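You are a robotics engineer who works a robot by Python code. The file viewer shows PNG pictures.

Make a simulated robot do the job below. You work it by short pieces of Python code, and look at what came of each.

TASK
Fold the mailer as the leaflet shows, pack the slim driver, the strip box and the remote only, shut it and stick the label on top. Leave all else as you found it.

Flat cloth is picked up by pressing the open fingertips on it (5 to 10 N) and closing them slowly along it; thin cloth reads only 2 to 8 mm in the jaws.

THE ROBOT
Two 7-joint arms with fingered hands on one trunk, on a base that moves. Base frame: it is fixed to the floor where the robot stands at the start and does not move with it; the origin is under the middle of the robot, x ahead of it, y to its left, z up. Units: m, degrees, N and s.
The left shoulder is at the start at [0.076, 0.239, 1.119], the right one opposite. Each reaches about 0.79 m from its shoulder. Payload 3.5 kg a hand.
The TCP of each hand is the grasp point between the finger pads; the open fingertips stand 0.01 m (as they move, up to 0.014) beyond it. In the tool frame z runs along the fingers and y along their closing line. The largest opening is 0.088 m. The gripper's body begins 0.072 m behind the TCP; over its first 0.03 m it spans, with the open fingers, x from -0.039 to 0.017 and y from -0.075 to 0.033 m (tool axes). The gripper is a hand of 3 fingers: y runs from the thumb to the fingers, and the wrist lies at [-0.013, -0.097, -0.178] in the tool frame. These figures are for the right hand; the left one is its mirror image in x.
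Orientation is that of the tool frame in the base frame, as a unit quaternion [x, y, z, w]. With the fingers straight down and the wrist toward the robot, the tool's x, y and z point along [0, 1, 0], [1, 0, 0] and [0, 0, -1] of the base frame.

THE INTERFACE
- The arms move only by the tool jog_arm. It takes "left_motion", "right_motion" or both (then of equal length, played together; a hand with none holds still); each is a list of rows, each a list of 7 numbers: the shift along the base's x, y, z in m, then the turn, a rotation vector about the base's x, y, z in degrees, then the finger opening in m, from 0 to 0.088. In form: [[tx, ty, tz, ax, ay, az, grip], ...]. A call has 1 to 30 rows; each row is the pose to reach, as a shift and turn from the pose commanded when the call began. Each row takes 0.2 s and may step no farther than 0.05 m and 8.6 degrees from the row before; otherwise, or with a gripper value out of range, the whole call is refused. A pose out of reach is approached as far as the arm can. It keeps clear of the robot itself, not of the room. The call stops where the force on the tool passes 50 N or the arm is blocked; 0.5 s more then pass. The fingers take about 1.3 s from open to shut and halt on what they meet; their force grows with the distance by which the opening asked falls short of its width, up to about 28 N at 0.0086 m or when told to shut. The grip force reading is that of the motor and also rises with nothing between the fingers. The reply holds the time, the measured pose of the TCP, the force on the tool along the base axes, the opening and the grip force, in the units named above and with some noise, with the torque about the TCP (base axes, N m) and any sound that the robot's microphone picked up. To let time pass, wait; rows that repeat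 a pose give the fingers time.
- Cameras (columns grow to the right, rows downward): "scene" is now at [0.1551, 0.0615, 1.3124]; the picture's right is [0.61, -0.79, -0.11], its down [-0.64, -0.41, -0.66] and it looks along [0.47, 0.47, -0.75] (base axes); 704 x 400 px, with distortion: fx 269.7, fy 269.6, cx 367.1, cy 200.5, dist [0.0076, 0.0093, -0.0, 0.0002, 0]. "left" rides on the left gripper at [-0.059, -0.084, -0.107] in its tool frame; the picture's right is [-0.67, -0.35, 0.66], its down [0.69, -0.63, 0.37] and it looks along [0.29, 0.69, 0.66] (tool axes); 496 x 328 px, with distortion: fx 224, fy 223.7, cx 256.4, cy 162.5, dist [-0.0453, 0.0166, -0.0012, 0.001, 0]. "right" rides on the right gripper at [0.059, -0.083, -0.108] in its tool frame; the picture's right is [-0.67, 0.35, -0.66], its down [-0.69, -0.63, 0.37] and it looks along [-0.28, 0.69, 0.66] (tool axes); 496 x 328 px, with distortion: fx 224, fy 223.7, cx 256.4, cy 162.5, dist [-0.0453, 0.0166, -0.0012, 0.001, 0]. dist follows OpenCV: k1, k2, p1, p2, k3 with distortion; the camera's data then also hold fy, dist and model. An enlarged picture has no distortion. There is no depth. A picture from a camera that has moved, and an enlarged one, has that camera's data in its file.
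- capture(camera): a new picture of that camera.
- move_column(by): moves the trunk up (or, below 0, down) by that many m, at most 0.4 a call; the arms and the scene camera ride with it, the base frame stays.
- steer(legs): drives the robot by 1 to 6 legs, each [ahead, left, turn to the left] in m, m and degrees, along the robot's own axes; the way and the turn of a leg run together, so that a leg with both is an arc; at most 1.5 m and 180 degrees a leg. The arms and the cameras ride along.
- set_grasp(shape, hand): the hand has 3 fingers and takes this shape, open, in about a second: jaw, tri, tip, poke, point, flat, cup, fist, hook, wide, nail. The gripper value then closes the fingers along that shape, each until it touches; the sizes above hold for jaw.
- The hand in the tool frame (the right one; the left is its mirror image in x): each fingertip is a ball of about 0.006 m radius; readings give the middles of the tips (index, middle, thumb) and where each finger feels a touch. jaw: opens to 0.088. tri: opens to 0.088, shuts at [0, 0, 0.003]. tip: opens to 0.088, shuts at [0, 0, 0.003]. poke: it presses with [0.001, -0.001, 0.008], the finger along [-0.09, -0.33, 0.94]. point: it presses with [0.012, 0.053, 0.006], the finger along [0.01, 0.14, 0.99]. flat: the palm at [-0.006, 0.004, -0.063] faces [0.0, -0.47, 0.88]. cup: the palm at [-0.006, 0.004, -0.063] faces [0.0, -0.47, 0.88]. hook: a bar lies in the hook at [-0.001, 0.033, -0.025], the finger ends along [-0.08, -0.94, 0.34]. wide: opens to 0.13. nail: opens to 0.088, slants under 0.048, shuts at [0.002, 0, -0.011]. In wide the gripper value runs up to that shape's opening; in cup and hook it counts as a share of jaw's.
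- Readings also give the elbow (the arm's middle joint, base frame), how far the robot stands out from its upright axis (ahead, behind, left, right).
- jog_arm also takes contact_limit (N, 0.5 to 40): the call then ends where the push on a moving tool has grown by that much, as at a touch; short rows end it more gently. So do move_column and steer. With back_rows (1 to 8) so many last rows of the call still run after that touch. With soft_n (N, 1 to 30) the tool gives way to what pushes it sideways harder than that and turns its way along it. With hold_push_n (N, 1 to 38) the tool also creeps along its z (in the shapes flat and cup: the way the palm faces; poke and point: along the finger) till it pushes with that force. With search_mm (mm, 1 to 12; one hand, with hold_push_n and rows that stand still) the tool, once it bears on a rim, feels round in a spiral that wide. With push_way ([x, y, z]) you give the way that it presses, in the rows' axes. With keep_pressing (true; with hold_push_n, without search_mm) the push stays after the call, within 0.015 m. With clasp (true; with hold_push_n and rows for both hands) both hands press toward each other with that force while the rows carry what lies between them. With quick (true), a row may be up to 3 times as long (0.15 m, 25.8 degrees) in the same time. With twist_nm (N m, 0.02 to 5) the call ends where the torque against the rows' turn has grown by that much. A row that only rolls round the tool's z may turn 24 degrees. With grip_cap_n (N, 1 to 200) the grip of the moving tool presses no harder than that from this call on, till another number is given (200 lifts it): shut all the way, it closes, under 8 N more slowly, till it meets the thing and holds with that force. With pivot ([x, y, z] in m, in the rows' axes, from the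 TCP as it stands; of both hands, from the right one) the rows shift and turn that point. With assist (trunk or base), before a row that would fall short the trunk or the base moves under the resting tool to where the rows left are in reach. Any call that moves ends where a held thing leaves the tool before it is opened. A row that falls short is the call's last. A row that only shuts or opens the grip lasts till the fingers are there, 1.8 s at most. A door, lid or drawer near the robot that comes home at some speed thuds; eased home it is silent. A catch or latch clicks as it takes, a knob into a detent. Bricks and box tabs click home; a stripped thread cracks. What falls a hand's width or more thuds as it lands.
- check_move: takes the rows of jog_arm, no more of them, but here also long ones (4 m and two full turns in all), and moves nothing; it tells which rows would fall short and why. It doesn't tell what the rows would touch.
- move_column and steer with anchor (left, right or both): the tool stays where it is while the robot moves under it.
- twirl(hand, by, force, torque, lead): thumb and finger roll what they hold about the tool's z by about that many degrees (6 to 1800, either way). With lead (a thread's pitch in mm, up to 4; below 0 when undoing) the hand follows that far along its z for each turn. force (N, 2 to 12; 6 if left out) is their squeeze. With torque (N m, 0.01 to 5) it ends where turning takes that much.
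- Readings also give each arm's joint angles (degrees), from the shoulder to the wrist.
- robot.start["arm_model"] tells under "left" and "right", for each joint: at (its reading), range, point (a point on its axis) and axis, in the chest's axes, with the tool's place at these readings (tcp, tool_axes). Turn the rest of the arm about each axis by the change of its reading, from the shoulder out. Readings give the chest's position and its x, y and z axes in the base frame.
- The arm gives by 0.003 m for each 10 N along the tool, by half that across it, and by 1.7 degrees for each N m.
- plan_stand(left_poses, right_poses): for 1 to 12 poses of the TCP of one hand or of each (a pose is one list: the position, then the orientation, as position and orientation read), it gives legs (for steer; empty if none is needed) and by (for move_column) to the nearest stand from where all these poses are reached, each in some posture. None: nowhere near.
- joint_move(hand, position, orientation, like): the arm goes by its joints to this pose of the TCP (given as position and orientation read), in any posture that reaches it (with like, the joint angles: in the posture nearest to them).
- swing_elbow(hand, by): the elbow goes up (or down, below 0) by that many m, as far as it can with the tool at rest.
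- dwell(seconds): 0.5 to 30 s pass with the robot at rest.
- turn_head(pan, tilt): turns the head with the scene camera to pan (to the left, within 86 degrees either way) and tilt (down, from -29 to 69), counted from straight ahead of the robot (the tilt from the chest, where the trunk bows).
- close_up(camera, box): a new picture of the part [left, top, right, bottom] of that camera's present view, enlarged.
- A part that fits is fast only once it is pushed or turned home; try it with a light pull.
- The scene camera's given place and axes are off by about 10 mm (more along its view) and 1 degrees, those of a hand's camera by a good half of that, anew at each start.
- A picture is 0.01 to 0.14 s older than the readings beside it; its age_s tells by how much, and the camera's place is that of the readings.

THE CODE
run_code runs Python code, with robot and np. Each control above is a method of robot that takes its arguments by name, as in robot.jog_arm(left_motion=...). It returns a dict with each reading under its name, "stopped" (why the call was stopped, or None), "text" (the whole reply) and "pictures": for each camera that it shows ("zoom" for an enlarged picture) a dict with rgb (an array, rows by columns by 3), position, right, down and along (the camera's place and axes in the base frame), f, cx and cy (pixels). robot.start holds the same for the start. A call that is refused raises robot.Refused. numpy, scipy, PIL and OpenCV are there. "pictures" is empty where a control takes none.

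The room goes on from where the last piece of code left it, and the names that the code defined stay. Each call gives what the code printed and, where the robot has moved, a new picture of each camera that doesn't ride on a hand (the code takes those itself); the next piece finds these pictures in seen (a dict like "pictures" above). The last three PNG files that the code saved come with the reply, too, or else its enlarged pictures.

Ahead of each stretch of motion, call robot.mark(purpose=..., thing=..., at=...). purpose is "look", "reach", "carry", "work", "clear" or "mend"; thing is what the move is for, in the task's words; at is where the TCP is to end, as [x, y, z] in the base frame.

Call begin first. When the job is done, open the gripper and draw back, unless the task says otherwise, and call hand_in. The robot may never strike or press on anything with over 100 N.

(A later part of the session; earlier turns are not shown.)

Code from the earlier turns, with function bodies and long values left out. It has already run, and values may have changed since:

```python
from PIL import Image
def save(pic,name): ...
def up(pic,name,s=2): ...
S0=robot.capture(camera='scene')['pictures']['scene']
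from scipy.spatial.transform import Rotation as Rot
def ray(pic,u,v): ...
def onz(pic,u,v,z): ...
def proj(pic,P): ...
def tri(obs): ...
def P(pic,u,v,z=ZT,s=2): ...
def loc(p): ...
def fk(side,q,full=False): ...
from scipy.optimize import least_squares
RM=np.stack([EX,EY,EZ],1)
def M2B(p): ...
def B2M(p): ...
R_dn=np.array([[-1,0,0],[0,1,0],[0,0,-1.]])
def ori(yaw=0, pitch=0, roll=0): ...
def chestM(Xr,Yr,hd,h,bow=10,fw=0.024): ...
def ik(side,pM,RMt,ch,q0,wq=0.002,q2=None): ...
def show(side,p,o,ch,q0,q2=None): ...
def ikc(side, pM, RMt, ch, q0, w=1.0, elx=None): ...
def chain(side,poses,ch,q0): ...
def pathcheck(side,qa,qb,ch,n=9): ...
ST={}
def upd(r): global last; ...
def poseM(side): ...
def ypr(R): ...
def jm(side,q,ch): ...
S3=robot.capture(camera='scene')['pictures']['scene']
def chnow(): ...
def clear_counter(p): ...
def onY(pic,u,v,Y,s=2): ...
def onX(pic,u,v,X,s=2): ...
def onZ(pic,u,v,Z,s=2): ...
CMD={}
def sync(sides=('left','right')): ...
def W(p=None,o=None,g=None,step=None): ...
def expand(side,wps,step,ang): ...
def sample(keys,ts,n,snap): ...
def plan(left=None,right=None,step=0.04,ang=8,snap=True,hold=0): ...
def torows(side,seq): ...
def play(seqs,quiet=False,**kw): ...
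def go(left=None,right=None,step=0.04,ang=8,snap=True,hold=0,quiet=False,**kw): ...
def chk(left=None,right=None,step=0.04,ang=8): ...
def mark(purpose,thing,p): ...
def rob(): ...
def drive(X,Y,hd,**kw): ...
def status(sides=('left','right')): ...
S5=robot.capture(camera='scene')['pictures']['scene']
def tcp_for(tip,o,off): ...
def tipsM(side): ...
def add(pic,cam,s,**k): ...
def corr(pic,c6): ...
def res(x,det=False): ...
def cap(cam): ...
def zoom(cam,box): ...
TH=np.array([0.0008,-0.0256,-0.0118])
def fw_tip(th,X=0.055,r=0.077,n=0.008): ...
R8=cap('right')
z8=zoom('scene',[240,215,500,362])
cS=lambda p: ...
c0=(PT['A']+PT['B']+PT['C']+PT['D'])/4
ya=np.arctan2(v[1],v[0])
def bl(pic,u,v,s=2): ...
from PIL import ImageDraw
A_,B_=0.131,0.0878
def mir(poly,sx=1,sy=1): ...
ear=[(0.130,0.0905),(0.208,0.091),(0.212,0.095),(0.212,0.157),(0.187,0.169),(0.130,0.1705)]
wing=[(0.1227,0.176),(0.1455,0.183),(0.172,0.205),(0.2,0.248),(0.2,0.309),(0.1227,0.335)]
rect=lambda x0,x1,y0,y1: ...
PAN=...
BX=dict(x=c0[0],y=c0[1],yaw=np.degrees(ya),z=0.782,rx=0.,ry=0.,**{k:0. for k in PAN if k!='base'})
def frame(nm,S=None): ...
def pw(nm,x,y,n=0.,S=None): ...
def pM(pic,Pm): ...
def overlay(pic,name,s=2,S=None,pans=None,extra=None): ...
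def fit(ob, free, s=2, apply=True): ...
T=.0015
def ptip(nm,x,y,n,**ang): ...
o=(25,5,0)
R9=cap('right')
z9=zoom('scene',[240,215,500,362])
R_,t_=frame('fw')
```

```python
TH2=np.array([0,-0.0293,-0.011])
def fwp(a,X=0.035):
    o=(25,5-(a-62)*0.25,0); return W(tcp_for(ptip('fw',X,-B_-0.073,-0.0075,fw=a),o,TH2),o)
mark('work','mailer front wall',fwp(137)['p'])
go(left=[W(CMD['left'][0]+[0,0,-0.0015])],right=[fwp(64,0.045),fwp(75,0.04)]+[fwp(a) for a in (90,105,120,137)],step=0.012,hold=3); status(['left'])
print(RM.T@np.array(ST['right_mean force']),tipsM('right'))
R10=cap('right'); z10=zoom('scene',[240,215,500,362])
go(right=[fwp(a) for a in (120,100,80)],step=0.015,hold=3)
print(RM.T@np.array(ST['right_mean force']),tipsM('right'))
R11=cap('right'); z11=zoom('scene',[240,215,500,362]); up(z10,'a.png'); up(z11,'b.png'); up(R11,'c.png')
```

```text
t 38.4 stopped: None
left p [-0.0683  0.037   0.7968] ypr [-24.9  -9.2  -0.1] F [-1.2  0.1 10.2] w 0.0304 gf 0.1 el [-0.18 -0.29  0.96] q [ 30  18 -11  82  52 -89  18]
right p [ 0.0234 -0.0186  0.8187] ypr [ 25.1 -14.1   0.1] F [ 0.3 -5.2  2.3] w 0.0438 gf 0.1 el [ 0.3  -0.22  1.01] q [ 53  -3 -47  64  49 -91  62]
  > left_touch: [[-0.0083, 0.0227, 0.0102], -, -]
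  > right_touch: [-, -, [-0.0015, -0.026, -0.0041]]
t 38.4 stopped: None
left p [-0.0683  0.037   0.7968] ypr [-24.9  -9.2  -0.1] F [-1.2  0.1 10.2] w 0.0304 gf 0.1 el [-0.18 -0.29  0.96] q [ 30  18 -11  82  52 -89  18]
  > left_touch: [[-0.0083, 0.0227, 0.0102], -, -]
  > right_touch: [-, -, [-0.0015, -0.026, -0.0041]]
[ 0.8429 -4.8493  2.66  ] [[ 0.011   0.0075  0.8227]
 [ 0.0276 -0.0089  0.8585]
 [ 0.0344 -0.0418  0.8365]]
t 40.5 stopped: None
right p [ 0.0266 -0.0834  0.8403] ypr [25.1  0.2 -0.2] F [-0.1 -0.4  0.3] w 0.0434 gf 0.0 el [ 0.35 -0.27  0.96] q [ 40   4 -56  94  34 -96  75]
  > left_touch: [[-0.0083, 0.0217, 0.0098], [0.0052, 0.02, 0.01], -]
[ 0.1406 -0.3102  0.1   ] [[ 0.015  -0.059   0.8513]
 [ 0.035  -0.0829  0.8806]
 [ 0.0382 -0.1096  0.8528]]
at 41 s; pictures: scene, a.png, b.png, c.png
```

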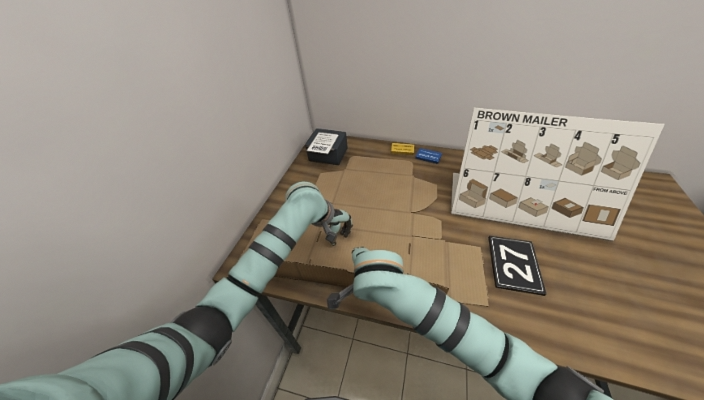

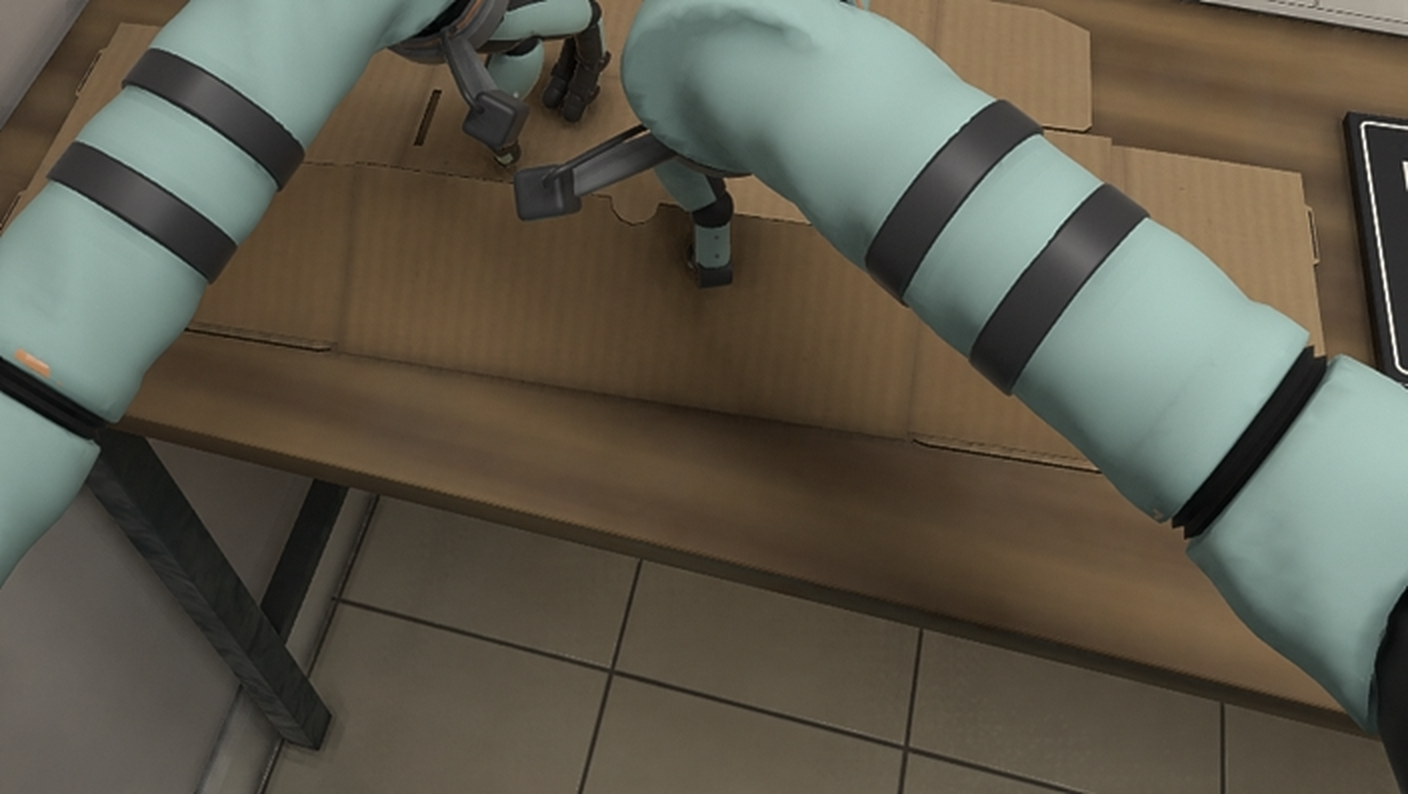

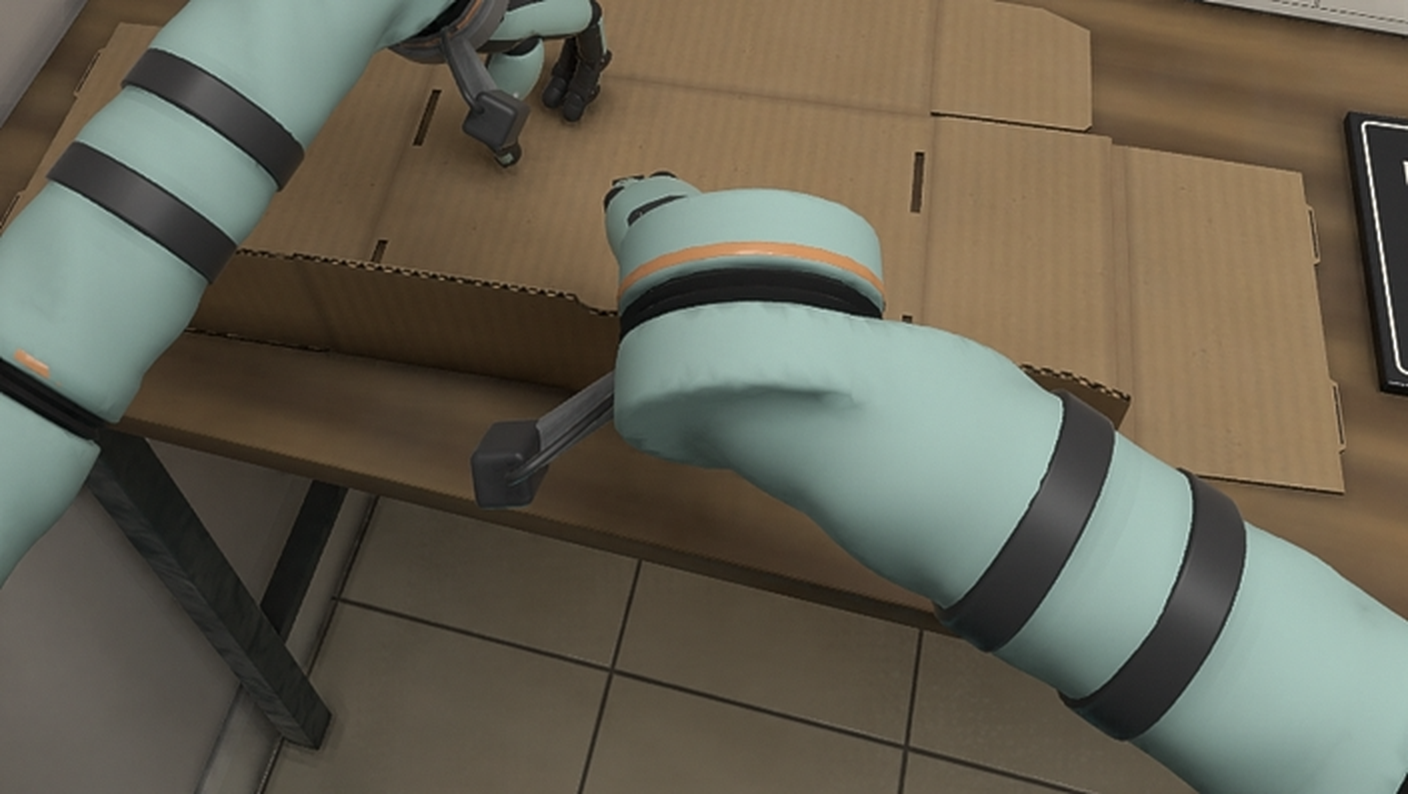

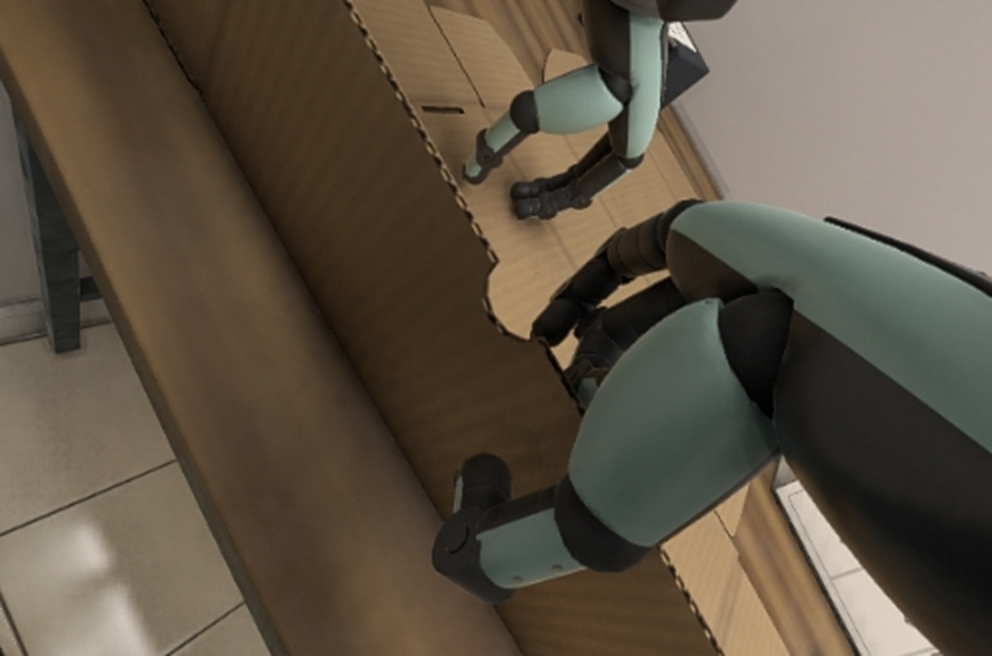

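```python
BX['fw']=90
fit([(z11,'iR',(.313,-.0805,T),(1343,490)),(z11,'iR',(.313,.0805,T),(1301,172)),(z11,'sR',(.2205,.0875,T),(1111,138)),(z11,'base',(-.127,.0635,T),(437,90)),(z11,'base',(-.127,.029,T),(417,145)),(z11,'base',(-.127,-.029,T),(383,240)),(z11,'base',(.127,.0635,T),(919,152)),(z11,'base',(.127,.029,T),(916,212)),
 (z11,'fw',(-.011,-.1735),(574,295)),(z11,'eFR',(.212,-.157),(1131,398)),(R11,'fw',(-.011,-.1735),(494,262)),(R11,'fw',(.011,-.1735),(548,340))],['x','y','yaw','fw'])
fw_keep=BX['fw']; BX['fw']=130
fit([(z10,'fw',(-.011,-.1735),(610,196)),(z10,'fw',(.011,-.1735),(660,203)),(z10,'fw',(-.13,-.1735),(356,163))],['fw'])
overlay(z10,'a.png'); BX['fw']=fw_keep
z=zoom('right',[190,200,290,310]); up(z,'b.png')
up(R10,'c.png')
```

```text
{'x': -0.0, 'y': -0.0007, 'yaw': 2.8521, 'fw': 90.8205} res mm [-0.5  0.8 -1.1  0.8 -1.3 -0.2 -0.3 -0.5  0.1 -1.2 -0.4  0.5  0.8  0.2
  0.1 -0.7  1.2 -0.2 -0.3 -0.3  1.2  1.7 -1.7  1.1]
{'fw': 138.2646} res mm [1.1 2.7 0.2 2.5 1.7 1.8]
at 41 s; pictures: a.png, b.png, c.png
```

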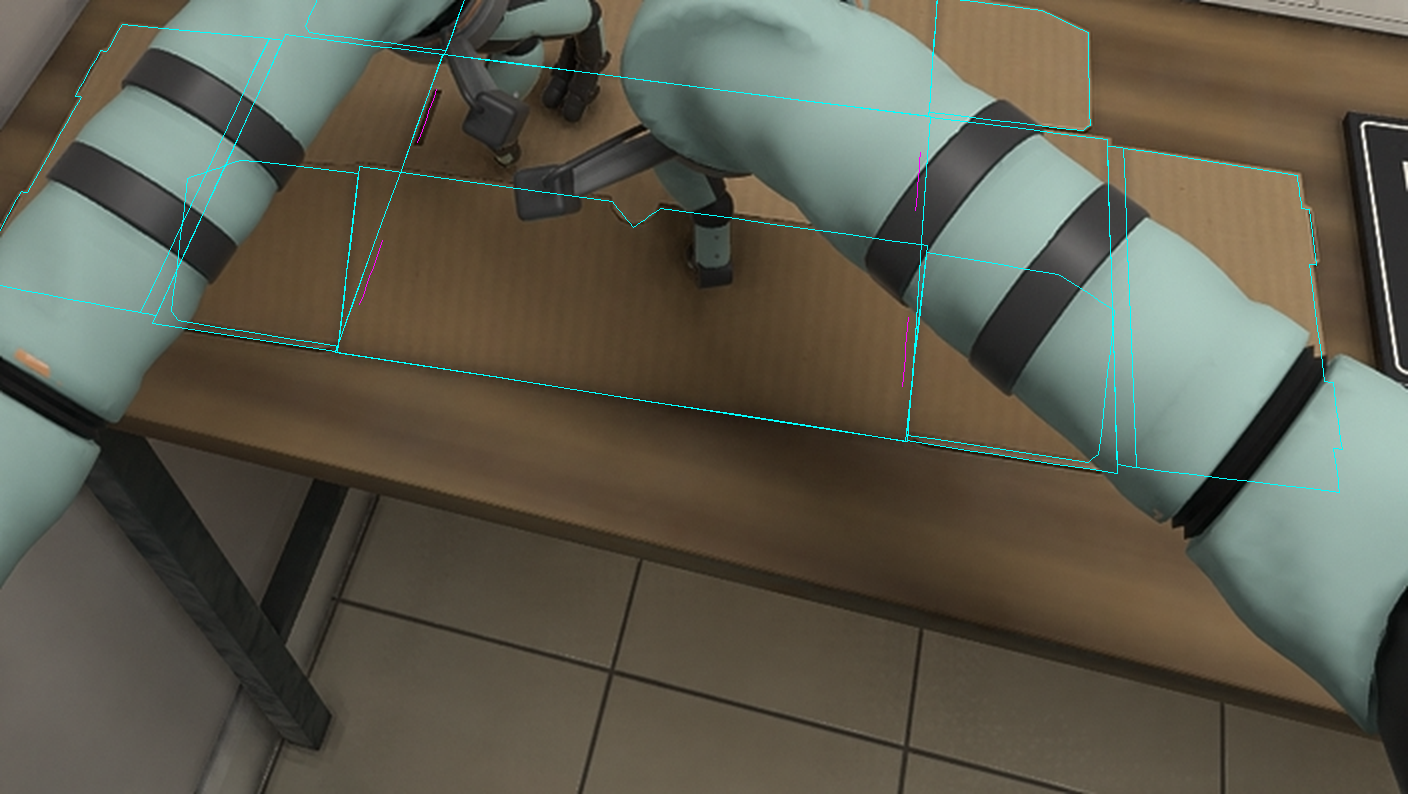

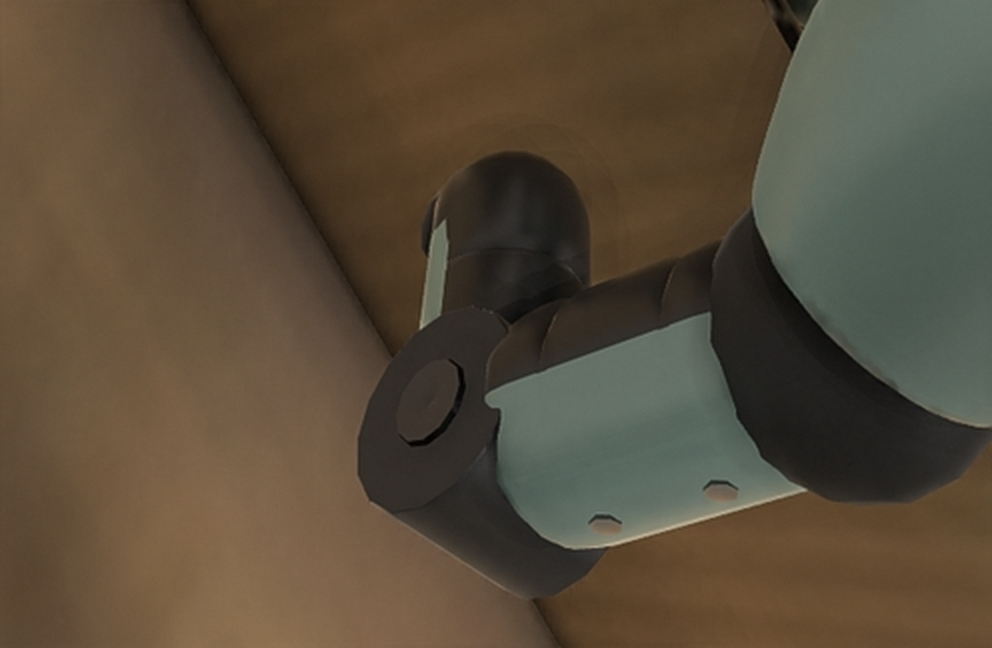

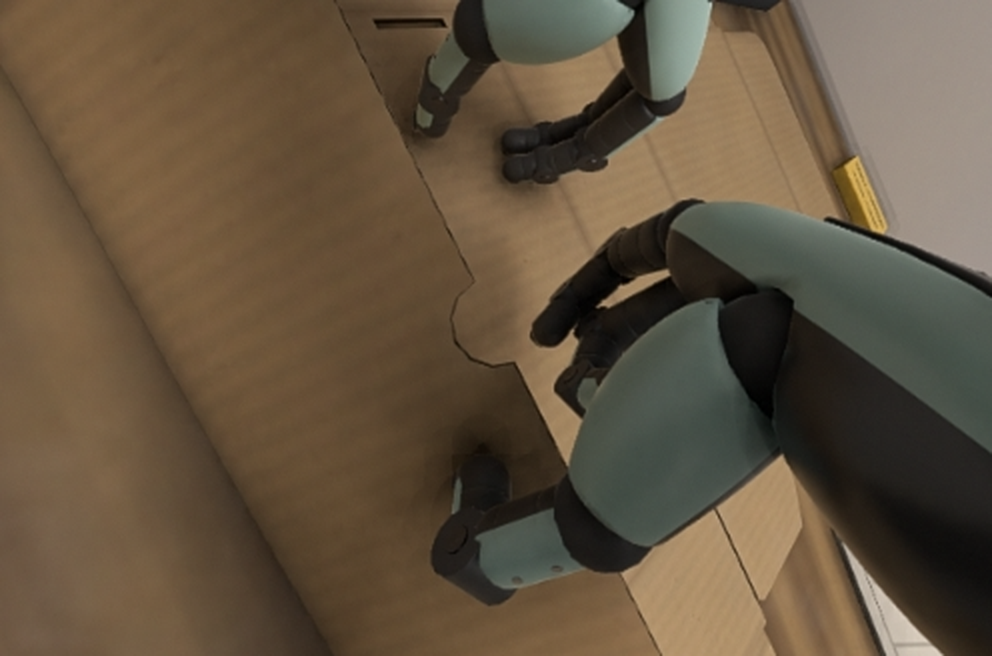

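```python
def toolpt(pic,side,u,v,x,pose=None,s=2):
    p,R=pose or poseM(side); o,d=ray(pic,(u+.5)/s-.5,(v+.5)/s-.5); o=R.T@(B2M(o)-p); d=R.T@(RM.T@d); return (o+d*(x-o[0])/d[0]).round(4)
print('right nail 0.044 (own cam)')
for n,(u,v,x_) in dict(ttip=(484,482,0),tDIP=(457,538,0.007),tmid=(600,520,0),tbase=(760,360,0),itip=(552,328,0),iDIP=(582,285,0.003),iPIP=(625,250,0.004),iMCP=(695,235,0.005),mDIP=(572,385,-0.001)).items(): print(n,toolpt(R11,'right',u,v,x_))
print('left jaw 0.03 seen from right cam')
for n,(u,v,x_) in dict(ttip=(472,174,0),tDIP=(490,158,-0.005),tmid=(524,112,0),tbase=(612,92,0),itip=(525,207,-0.005),iDIP=(548,205,-0.005),iPIP=(580,197,-0.005),iMCP=(632,160,-0.005),palm=(635,60,0)).items(): print(n,toolpt(R11,'left',u,v,x_))
S11=cap('scene')
zz=zoom('scene',[250,170,430,330]); up(zz,'a.png')
L11=cap('left'); up(L11,'b.png')
```

```text
right nail 0.044 (own cam)
ttip [ 0.     -0.028  -0.0093]
tDIP [ 0.007  -0.0466 -0.0203]
tmid [ 0.     -0.0408 -0.0489]
tbase [ 0.     -0.0145 -0.0759]
itip [ 0.      0.0301 -0.0094]
iDIP [ 0.003   0.0425 -0.0212]
iPIP [ 0.004   0.048  -0.0382]
iMCP [ 0.005   0.0309 -0.0639]
mDIP [-0.001  -0.0017 -0.0284]
left jaw 0.03 seen from right cam
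ttip [ 0.     -0.0221  0.0052]
tDIP [-0.005  -0.0286 -0.0127]
tmid [ 0.     -0.0344 -0.0403]
tbase [ 0.     -0.0124 -0.0756]
itip [-0.005   0.0201  0.0019]
iDIP [-0.005   0.0302 -0.0082]
iPIP [-0.005   0.0398 -0.0256]
iMCP [-0.005   0.0342 -0.0629]
palm [ 0.     -0.0204 -0.0909]
at 41 s; pictures: a.png, b.png
```

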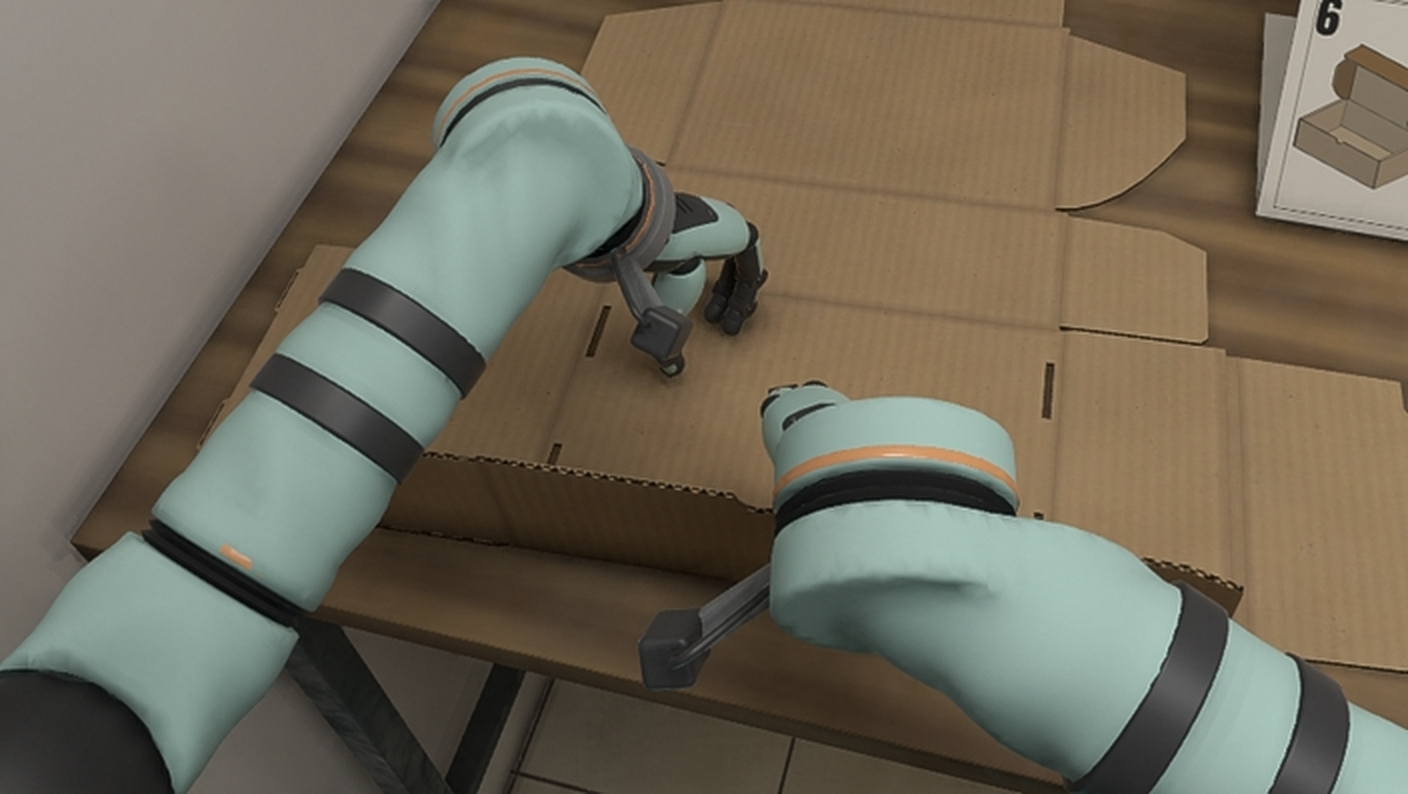

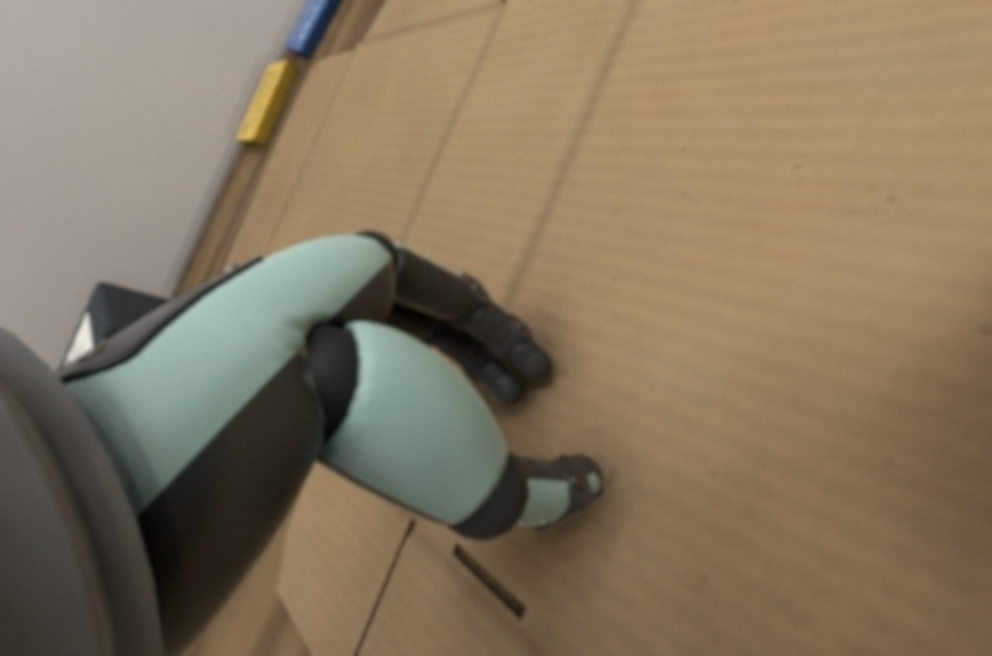

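```python
from scipy.optimize import minimize
cs0,cs3,cs5=cS(S0),cS(S3),cS(S5)
LEAF={}
for n,(a,b,c) in dict(TL=((959,50),(645,150),(474,107)),TR=((1374,24),(890,126),(667,124)),BL=((925,281),(673,333),(452,212))).items():
    p,e=tri([(cs0,a[0]/2,a[1]/2),(cs3,b[0]/2,b[1]/2),(cs5,*c)]); LEAF[n]=B2M(p); print(n,LEAF[n],e)
print(onZ(cs5,452,213,0.781,1),onZ(cs5,615,240,0.781,1))
def hand_caps(shape,g):
    h=g/2; k=g/0.088
    if shape=='nail':
        s=np.clip((0.088-g)/0.04,0,1)
        tt=np.array([0,-h-0.0068,0.001-0.012*s]); td=tt+(1-s)*np.array([0,-0.001,-0.021])+s*np.array([0,-0.018,-0.0105])
        it=np.array([0,h+0.0052,0.002-0.013*s]); idp=it+(1-s)*np.array([0,0.004,-0.016])+s*np.array([0,0.0125,-0.011])
        tm=np.array([0,-0.030-0.02*min(k*1.1,0.55),-0.046]); ip=np.array([0.003,0.034+0.017*min(k*1.6,1),-0.033])
        mid=[[-.012,.03,-.066],[-.01,.014,-.034],[-.008,-.002,-.028],[-.008,-.003,-.04]]
    else:
        tt=np.array([0,-h-0.0065,0.003]); td=tt+np.array([0,-0.009*(1-k)-0.001,-0.019])
        it=np.array([0.005,h+0.0055,0.003]); idp=it+np.array([0,0.012-0.008*k,-0.012-0.004*k])
        tm=np.array([0,-0.029-0.014*k,-0.041-0.004*k]); ip=np.array([0.005,0.032+0.019*k,-0.026-0.007*k])
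        mid=[[-.014,.03,-.066],ip+[-.016,0,0],idp+[-.015,0,0],it+[-.014,0,0]]
    C=[('ttip',tt,td,.0063),('thumb',td,tm,.0072),('thumb',tm,[0,-.014,-.076],.012),('itip',it,idp,.0062),('index',idp,ip,.0068),('index',ip,[.005,.032,-.064],.0072),
       ('mid',mid[0],mid[1],.0072),('mid',mid[1],mid[2],.0068),('mtip',mid[2],mid[3],.0062),
       ('palm',[.004,.024,-.07],[0,-.04,-.105],.013),('palm',[-.014,.024,-.07],[-.024,-.04,-.105],.013),
       ('wrist',[-.013,-.056,-.123],[-.013,-.08,-.155],.041),('wrist',[-.013,-.097,-.178],[-.013,-.0971,-.178],.062),
       ('cam',[.064,-.094,-.118],[.064,-.0941,-.118],.022),('cam',[.06,-.094,-.12],[.02,-.075,-.125],.01)]
    return C,dict(t=tt,i=it)
def hand_sph(side,shape,g):
    C,_=hand_caps(shape,g); Pn=[];Rn=[];Nn=[]
    for n,a,b,r in C:
        a=np.array(a,float);b=np.array(b,float); m=max(1,int(np.ceil(np.linalg.norm(b-a)/(0.6*r))))
        for t in (np.linspace(0,1,m+1) if np.linalg.norm(b-a)>1e-3 else [0]): Pn.append(a+(b-a)*t);Rn.append(r);Nn.append(n)
    Pn=np.array(Pn)
    if side=='left': Pn[:,0]*=-1
    return Pn,np.array(Rn),np.array(Nn)
def tipoff(side,shape,g,f):
    v=hand_caps(shape,g)[1][f].copy()
    if side=='left': v[0]*=-1
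    return v
PG={k:np.array(v[3],float) for k,v in PAN.items()}
def polyd(q,poly):
    a=poly; b=np.roll(poly,-1,0); ab=b-a
    w=q[:,None,:2]-a[None]; t=np.clip((w*ab).sum(2)/(ab*ab).sum(1),0,1)
    d2=((w-t[...,None]*ab)**2).sum(2).min(1)
    cond=((a[None,:,1]>q[:,None,1])!=(b[None,:,1]>q[:,None,1]))&(q[:,None,0]<a[None,:,0]+(q[:,None,1]-a[None,:,1])*ab[None,:,0]/np.where(ab[:,1]==0,1e-12,ab[:,1])[None])
    d2=np.where(cond.sum(1)%2==1,0,d2)
    return np.sqrt(d2+q[:,2]**2)
def frames(S):
    F={'base':frame('base',S)}
    for nm,(par,h,d,_) in PAN.items():
        if par is None: continue
        R,t=F[par]; a=np.radians(S[nm]); c,s=np.cos(a),np.sin(a); dx,dy=d
        Rh=np.array([[1+(c-1)*dx*dx,0,-s*dx],[0,1+(c-1)*dy*dy,-s*dy],[s*dx,s*dy,c]]); h=np.array([h[0],h[1],0.])
        F[nm]=(R@Rh,t+R@(h-Rh@h))
    return F
def clear(side,shape,p,R,g,S=None,pans=None,skip=(),thr=0.012):
    Pn,Rn,Nn=hand_sph(side,shape,g); Pw=Pn@R.T+p; F=frames(S or BX); out={}
    def put(k,d):
        for n in set(Nn):
            if n in skip: continue
            m=d[Nn==n].min()
            if m<thr: out[(str(n),k)]=round(float(m)*1000,1)
    for nm in (pans or PAN): put(nm,polyd((Pw-F[nm][1])@F[nm][0],PG[nm])-Rn-.0015)
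    put('table',np.where(Pw[:,1]>-0.15,Pw[:,2]-0.7805,np.hypot(np.maximum(Pw[:,2]-.7805,0),Pw[:,1]+.15))-Rn); put('WALL',Pw[:,0]+0.345-Rn)
    u=LEAF['TR']-LEAF['TL']; Lu=np.linalg.norm(u); u=u/Lu; v=LEAF['TL']-LEAF['BL']; v=v-u*(u@v); Lv=np.linalg.norm(v); v=v/Lv
    put('LEAF',polyd((Pw-LEAF['BL'])@np.stack([u,v,np.cross(u,v)],1),np.array(rect(0,Lu,0,Lv)))-Rn-.003)
    return out
def area_c(p):
    x,y=p.T; x1,y1=np.roll(x,-1),np.roll(y,-1); cr=x*y1-x1*y; A=cr.sum()/2
    return abs(A),np.array([((x+x1)*cr).sum()/(6*A),((y+y1)*cr).sum()/(6*A),0])
AC={k:area_c(v) for k,v in PG.items()}
KL={k:(0.48/0.26)*(np.ptp(PG[k][:,0]) if PAN[k][2][0]==0 else np.ptp(PG[k][:,1])) for k in PAN if k!='base'}
def simulate(side,shape,seq,free,pans,S0_,rest0,log=1,sub=0.002):
    S=dict(S0_); rest=dict(rest0); th=np.array([np.radians(S[k]) for k in free]); prev=seq[0]; outs=[]
    for j,(p1,R1,g1) in enumerate(seq):
        p0,R0,g0=prev; n=int(max(1,np.ceil(max(np.linalg.norm(p1-p0)/sub,np.degrees(Rot.from_matrix(R1@R0.T).magnitude())/2,abs(g1-g0)/0.003))))
        for t in np.linspace(0,1,n+1)[1:]:
            p=p0+(p1-p0)*t; R=Rot.from_rotvec(Rot.from_matrix(R1@R0.T).as_rotvec()*t).as_matrix()@R0; g=g0+(g1-g0)*t
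            Pn,Rn,Nn=hand_sph(side,shape,g); Pw=Pn@R.T+p
            F=frames(S); near={nm:np.where(polyd((Pw-F[nm][1])@F[nm][0],PG[nm])-Rn<0.012)[0] for nm in pans}
            def E(x):
                S.update({k:np.degrees(v) for k,v in zip(free,x)}); F=frames(S); e=sum(.5*KL[k]*(v-np.radians(rest.get(k,0)))**2 for k,v in zip(free,x))
                for nm in pans:
                    Rr,tt=F[nm]; e+=0.45*9.81*AC[nm][0]*(Rr[2]@AC[nm][1]+tt[2]-0.78)
                    zz=PG[nm]@Rr[2,:2]+tt[2]-S['z']; e+=2e3*(np.minimum(zz,0)**2).sum()
                    i=near[nm]
                    if len(i): e+=5e3*(np.minimum(polyd((Pw[i]-tt)@Rr,PG[nm])-Rn[i]-.0015,0)**2).sum()
                return e
            for it in range(6):
                r=minimize(E,th,method='L-BFGS-B',bounds=[(v-0.03,v+0.03) for v in th],options=dict(ftol=1e-12,gtol=1e-5)); mv=np.abs(r.x-th).max(); th=r.x; E(th)
                for k in free: rest[k]=max(rest.get(k,0),0.77*(S[k]-19))
                if mv<0.02: break
        prev=(p1,R1,g1); outs.append(dict(S))
        if log and j%log==0: print(j,{k:round(S[k]) for k in free},clear(side,shape,p1,R1,g1,S,thr=0.003))
    print('rest',{k:round(rest[k]) for k in free}); return outs,rest
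print('ok',KL)
```

```text
TL [0.2355 0.3477 1.0462] [0.0006, 0.0008, 0.0004]
TR [0.648  0.3249 1.0511] [0.0008, 0.0012, 0.0018]
BL [0.2345 0.2079 0.7801] [0.0009, 0.0019, 0.001]
[0.235 0.204 0.781] [0.6604 0.1951 0.781 ]
ok {'fw': np.float64(0.48), 'bw': np.float64(0.48), 'lid': np.float64(0.4530461538461538), 'tuck': np.float64(0.432), 'wL': np.float64(0.2935384615384616), 'eFL': np.float64(0.1476923076923077), 'eBL': np.float64(0.1476923076923077), 'sL': np.float64(0.32307692307692304), 'tL': np.float64(0.3083076923076923), 'iL': np.float64(0.3083076923076923), 'wR': np.float64(0.2935384615384616), 'eFR': np.float64(0.1476923076923077), 'eBR': np.float64(0.1476923076923077), 'sR': np.float64(0.32307692307692304), 'tR': np.float64(0.3083076923076923), 'iR': np.float64(0.3083076923076923)}
at 41 s; pictures: none, as the robot has not moved
```

```python
def Rb(S=None): return Rot.from_euler('z',(S or BX)['yaw'],degrees=True).as_matrix()
def oxr(a,roll,yaw=0): return Rb()@(Rot.from_euler('x',a,degrees=True)*Rot.from_euler('z',yaw,degrees=True)*Rot.from_euler('y',roll,degrees=True)).as_matrix()@R_dn
def kp(side,shape,f,tip,R,g): return (np.array(tip)-R@tipoff(side,shape,g,f),R,g)
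def bwpath():
    z0=0.7805+0.007-0.782
    K=[kp('right','nail','i',pw('base',0.178,0.182,z0),oxr(-20,0),0.044),
       kp('right','nail','i',pw('base',0.176,0.162,z0),oxr(-20,0),0.044),
       kp('right','nail','i',pw('base',0.158,0.160,z0+.002),oxr(-27,25),0.05),
       kp('right','nail','i',pw('base',0.140,0.163,z0+.004),oxr(-35,50),0.066),
       kp('right','nail','i',ptip('bw',0.122,0.168,-0.008,bw=20),oxr(-42,66),0.088)]
    for th,a,ro in ((35,-42,70),(50,-38,70),(65,-32,70),(80,-24,68),(100,-12,66),(120,2,62),(138,14,58)):
        K.append(kp('right','nail','i',ptip('bw',0.112,0.168,-0.008,bw=th),oxr(a,ro),0.088))
    return K
K=bwpath()
# start the simulation with the tip already under the edge
Ssim=dict(BX); Ssim['eBR']=20
import time; t0=time.time()
outs,rest=simulate('right','nail',K[1:],['bw','lid','wR','eBR'],['bw','lid','tuck','wR','wL','eBR','eBL'],Ssim,{})
print(time.time()-t0)
chF=chestM(0.127,-0.40,0,0.083,bow=4.8,fw=-0.003); q=np.array(ST['right_joint angles'])
for p,R,g in K:
    q,e,er,el,wr=ikc('right',p,R,chF,q); print(q.round(0),round(e,3),round(er,1),el.round(2),wr.round(2))
```

```text
0 {'bw': 2, 'lid': -3, 'wR': 0, 'eBR': 16} {('itip', 'eBR'): -0.1, ('ttip', 'eBR'): 2.3, ('index', 'eBR'): 1.8, ('itip', 'table'): 0.8}
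1 {'bw': 6, 'lid': -5, 'wR': 0, 'eBR': 17} {('mid', 'eBR'): -0.0, ('itip', 'eBR'): -0.1, ('index', 'eBR'): 1.4, ('itip', 'table'): 2.8}
2 {'bw': 11, 'lid': -5, 'wR': -11, 'eBR': 13} {('itip', 'wR'): 1.0, ('index', 'wR'): -0.3, ('mid', 'eBR'): -0.0, ('itip', 'eBR'): -0.4, ('index', 'eBR'): 3.0, ('palm', 'eBR'): 2.5}
3 {'bw': 20, 'lid': 15, 'wR': -35, 'eBR': 0} {('itip', 'bw'): 0.8, ('itip', 'lid'): 2.3, ('itip', 'wR'): -0.0, ('index', 'wR'): -1.2, ('itip', 'eBR'): 1.3, ('index', 'eBR'): 2.0}
4 {'bw': 35, 'lid': -1, 'wR': 19, 'eBR': 0} {('itip', 'bw'): -0.0, ('index', 'bw'): 1.4, ('itip', 'lid'): 1.7, ('index', 'lid'): 2.9, ('itip', 'wR'): 2.6, ('index', 'wR'): -0.2, ('index', 'eBR'): 2.6}
5 {'bw': 50, 'lid': -2, 'wR': 17, 'eBR': 0} {('itip', 'bw'): -0.2, ('index', 'bw'): 2.6, ('itip', 'lid'): 1.9, ('index', 'wR'): -0.2, ('palm', 'wR'): -0.1}
6 {'bw': 64, 'lid': -13, 'wR': 18, 'eBR': 0} {('itip', 'bw'): -0.5, ('itip', 'lid'): 1.6, ('index', 'wR'): -0.3, ('palm', 'wR'): -0.5}
7 {'bw': 79, 'lid': -26, 'wR': 23, 'eBR': 0} {('itip', 'bw'): -1.1, ('itip', 'lid'): 1.2, ('itip', 'wR'): 2.5, ('index', 'wR'): -0.2, ('palm', 'wR'): -1.0}
8 {'bw': 99, 'lid': -5, 'wR': 30, 'eBR': 0} {('itip', 'bw'): -0.5, ('itip', 'lid'): 1.6, ('mid', 'wR'): -0.3, ('thumb', 'wR'): 2.6, ('palm', 'wR'): -0.3}
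9 {'bw': 119, 'lid': -19, 'wR': 36, 'eBR': 0} {('itip', 'bw'): -1.1, ('itip', 'lid'): 1.2, ('mid', 'wR'): -0.4, ('palm', 'wR'): -0.2}
10 {'bw': 137, 'lid': -32, 'wR': 42, 'eBR': 0} {('itip', 'bw'): -1.6, ('itip', 'lid'): 0.8, ('mid', 'wR'): -0.9, ('palm', 'wR'): -0.1, ('wrist', 'eFR'): -19.4}
rest {'bw': 91, 'lid': 0, 'wR': 18, 'eBR': 0}
45.86284613609314
[ 66.  15. -66.  49.  72. -75.  68.] 0.0 0.0 [ 0.36 -0.08  1.07] [0.18 0.13 0.99]
[ 63.  18. -66.  58.  71. -78.  74.] 0.0 0.0 [ 0.38 -0.08  1.06] [0.18 0.11 0.99]
[ 57.  20. -55.  57.  82. -69.  68.] 0.0 0.0 [ 0.4  -0.1   1.04] [0.23 0.12 0.98]
[ 49.  18. -41.  55.  92. -64.  65.] 0.0 0.0 [ 0.41 -0.12  1.01] [0.27 0.12 0.95]
[ 44.  18. -35.  59.  96. -62.  73.] 0.0 0.0 [ 0.41 -0.14  0.99] [0.29 0.11 0.95]
[ 42.  20. -37.  67.  95. -58.  79.] 0.0 0.0 [ 0.43 -0.15  0.99] [0.28 0.1  0.96]
[ 40.  24. -39.  77.  90. -55.  82.] 0.0 0.0 [ 0.45 -0.16  0.99] [0.28 0.07 0.97]
[ 36.  27. -40.  86.  83. -50.  84.] 0.0 0.0 [ 0.47 -0.18  0.98] [0.28 0.04 0.97]
[ 31.  28. -39.  94.  73. -47.  83.] 0.0 0.0 [ 0.47 -0.2   0.97] [0.28 0.01 0.97]
[ 22.  27. -39. 101.  60. -40.  76.] 0.0 0.0 [ 0.48 -0.24  0.95] [ 0.28 -0.04  0.95]
[ 15.  27. -41. 105.  44. -28.  67.] 0.0 0.0 [ 0.48 -0.28  0.93] [ 0.28 -0.08  0.92]
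[  9.  26. -43. 103.  26. -16.  61.] 0.0 0.0 [ 0.48 -0.32  0.92] [ 0.28 -0.12  0.89]
at 41 s; pictures: none, as the robot has not moved
```

```python
_u=LEAF['TR']-LEAF['TL']; LU=np.linalg.norm(_u); _u/=LU; _v=LEAF['TL']-LEAF['BL']; _v-=_u*(_u@_v); LV=np.linalg.norm(_v); _v/=LV; LFR=np.stack([_u,_v,np.cross(_u,_v)],1)
MARG=dict(ttip=.004,thumb=.004,itip=-.001,index=.001,mid=.003,mtip=.003,palm=.004,wrist=.012,cam=.012)
def ccost(side,shape,p,R,g,S,pans,marg=MARG,F=None):
    Pn,Rn,Nn=hand_sph(side,shape,g); Pw=Pn@R.T+p; F=F or frames(S); mg=np.array([marg[n] for n in Nn]); e=[]
    for nm in pans: e.append(np.minimum(polyd((Pw-F[nm][1])@F[nm][0],PG[nm])-Rn-.0015-mg,0))
    e.append(np.minimum(np.where(Pw[:,1]>-0.16,Pw[:,2]-.7805,1)-Rn-np.maximum(mg,0),0)); e.append(np.minimum(Pw[:,0]+.345-Rn-.02,0))
    e.append(np.minimum(polyd((Pw-LEAF['BL'])@LFR,np.array(rect(0,LU,0,LV)))-Rn-.025,0))
    return np.concatenate(e)
def shoulder(side,ch): return ch[1]@np.array([0.04,0.24 if side=='left' else -0.24,0])+ch[0]
def optpose(side,shape,f,tip,g,S,pans,Rprev,ch,marg=MARG,wprev=1.0,Rpref=None,wpref=0.5):
    F=frames(S); off=tipoff(side,shape,g,f); wr=np.array([-.013 if side=='right' else .013,-.097,-.178]); sh=shoulder(side,ch)
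    def fun(x):
        R=Rot.from_rotvec(x).as_matrix()@Rprev; p=tip-R@off
        e=[ccost(side,shape,p,R,g,S,pans,marg,F)*200,x*wprev,[200*max(0,np.linalg.norm(p+R@wr-sh)-0.565)]]
        if Rpref is not None: e.append(wpref*Rot.from_matrix(R@Rpref.T).as_rotvec())
        return np.concatenate(e)
    r=least_squares(fun,np.zeros(3),diff_step=None,x_scale=0.1,max_nfev=40)
    R=Rot.from_rotvec(r.x).as_matrix()@Rprev
    return (tip-R@off,R,g)
ALLP=[k for k in PAN]
K2=[]; Rp=oxr(-40,68)
for th in (20,35,50,65,80,95,110,124,137):
    S=dict(BX); S.update(bw=th,lid=2+th*0.04,wR=14)
    tip=pw('lid',0.116,0.190,-0.008,S)
    k=optpose('right','nail','i',tip,0.088,S,['base','bw','lid','wR','eBR','fw','eFR','sR'],Rp,chF,Rpref=oxr(-45+th*0.45,68,th*0.15)); Rp=k[1]; K2.append(k)
    q,e,er,el,wr=ikc('right',k[0],k[1],chF,q)
    print(th,'y',k[1][:,1].round(2),'z',k[1][:,2].round(2),q.round(0),round(e,3),el.round(2),wr.round(2),clear('right','nail',*k,S,thr=0.004))
```

```text
20 y [ 0.04  0.58 -0.81] z [-1.    0.   -0.05] [ 42.  18. -37.  62.  95. -46.  92.] 0.0 [ 0.42 -0.15  0.99] [0.28 0.1  0.93] {('itip', 'lid'): 0.3, ('itip', 'wR'): 1.4, ('index', 'wR'): 0.5, ('palm', 'eBR'): 3.6}
35 y [-0.01  0.65 -0.76] z [-1.   -0.07 -0.04] [ 40.  20. -34.  68.  96. -49.  87.] 0.0 [ 0.43 -0.16  0.98] [0.29 0.09 0.95] {('itip', 'lid'): 0.3, ('itip', 'wR'): 1.7, ('index', 'wR'): 1.0}
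50 y [-0.07  0.74 -0.67] z [-1.   -0.1  -0.01] [ 35.  21. -33.  76.  96. -47.  81.] 0.0 [ 0.44 -0.18  0.97] [0.3  0.06 0.95] {('itip', 'lid'): 0.3, ('itip', 'wR'): 1.9, ('index', 'wR'): 3.8, ('palm', 'wR'): 3.9}
65 y [-0.15  0.79 -0.59] z [-0.98 -0.18  0.01] [ 30.  21. -29.  81.  99. -51.  72.] 0.0 [ 0.45 -0.2   0.96] [0.31 0.05 0.95] {('itip', 'lid'): 0.3, ('mid', 'wR'): 3.3, ('itip', 'wR'): 2.1, ('palm', 'wR'): 4.0}
80 y [-0.13  0.87 -0.47] z [-0.99 -0.14  0.01] [ 24.  23. -31.  89.  96. -40.  64.] 0.0 [ 0.46 -0.23  0.94] [0.31 0.01 0.94] {('itip', 'lid'): 0.3, ('mid', 'wR'): 2.9, ('itip', 'wR'): 2.0, ('palm', 'wR'): 4.0}
95 y [-0.12  0.94 -0.33] z [-0.99 -0.12  0.04] [ 17.  22. -31.  94.  99. -34.  49.] 0.0 [ 0.46 -0.27  0.93] [ 0.31 -0.03  0.91] {('itip', 'lid'): 0.3, ('mid', 'wR'): 2.9, ('itip', 'wR'): 1.9, ('palm', 'wR'): 4.0}
110 y [-0.12  0.98 -0.18] z [-0.99 -0.11  0.07] [  8.  16. -25.  94. 109. -37.  26.] 0.0 [ 0.44 -0.32  0.91] [ 0.31 -0.06  0.88] {('itip', 'lid'): 0.3, ('mid', 'wR'): 2.9, ('itip', 'wR'): 1.7, ('palm', 'wR'): 4.0}
124 y [-0.25  0.91 -0.32] z [-0.95 -0.16  0.28] [  5.  10. -19.  89. 120. -53.  31.] 0.0 [ 0.41 -0.34  0.9 ] [ 0.32 -0.07  0.85] {('itip', 'bw'): 3.9, ('index', 'bw'): 3.3, ('itip', 'lid'): 0.3, ('index', 'lid'): 3.1, ('mid', 'wR'): 1.9, ('itip', 'wR'): 0.5, ('index', 'wR'): 1.7}
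137 y [-0.23  0.96 -0.18] z [-0.96 -0.2   0.17] [  2.   9. -19.  89. 121. -55.  18.] 0.0 [ 0.41 -0.35  0.9 ] [ 0.32 -0.09  0.84] {('ttip', 'fw'): 2.8, ('itip', 'lid'): 0.3, ('index', 'lid'): 3.7, ('mid', 'wR'): -3.0, ('itip', 'wR'): 0.7, ('thumb', 'wR'): -5.1, ('index', 'wR'): 2.2, ('thumb', 'eFR'): 2.4, ('ttip', 'eFR'): 3.3, ('wrist', 'iR'): -2.8, ('wrist', 'table'): -3.2}
at 41 s; pictures: none, as the robot has not moved
```

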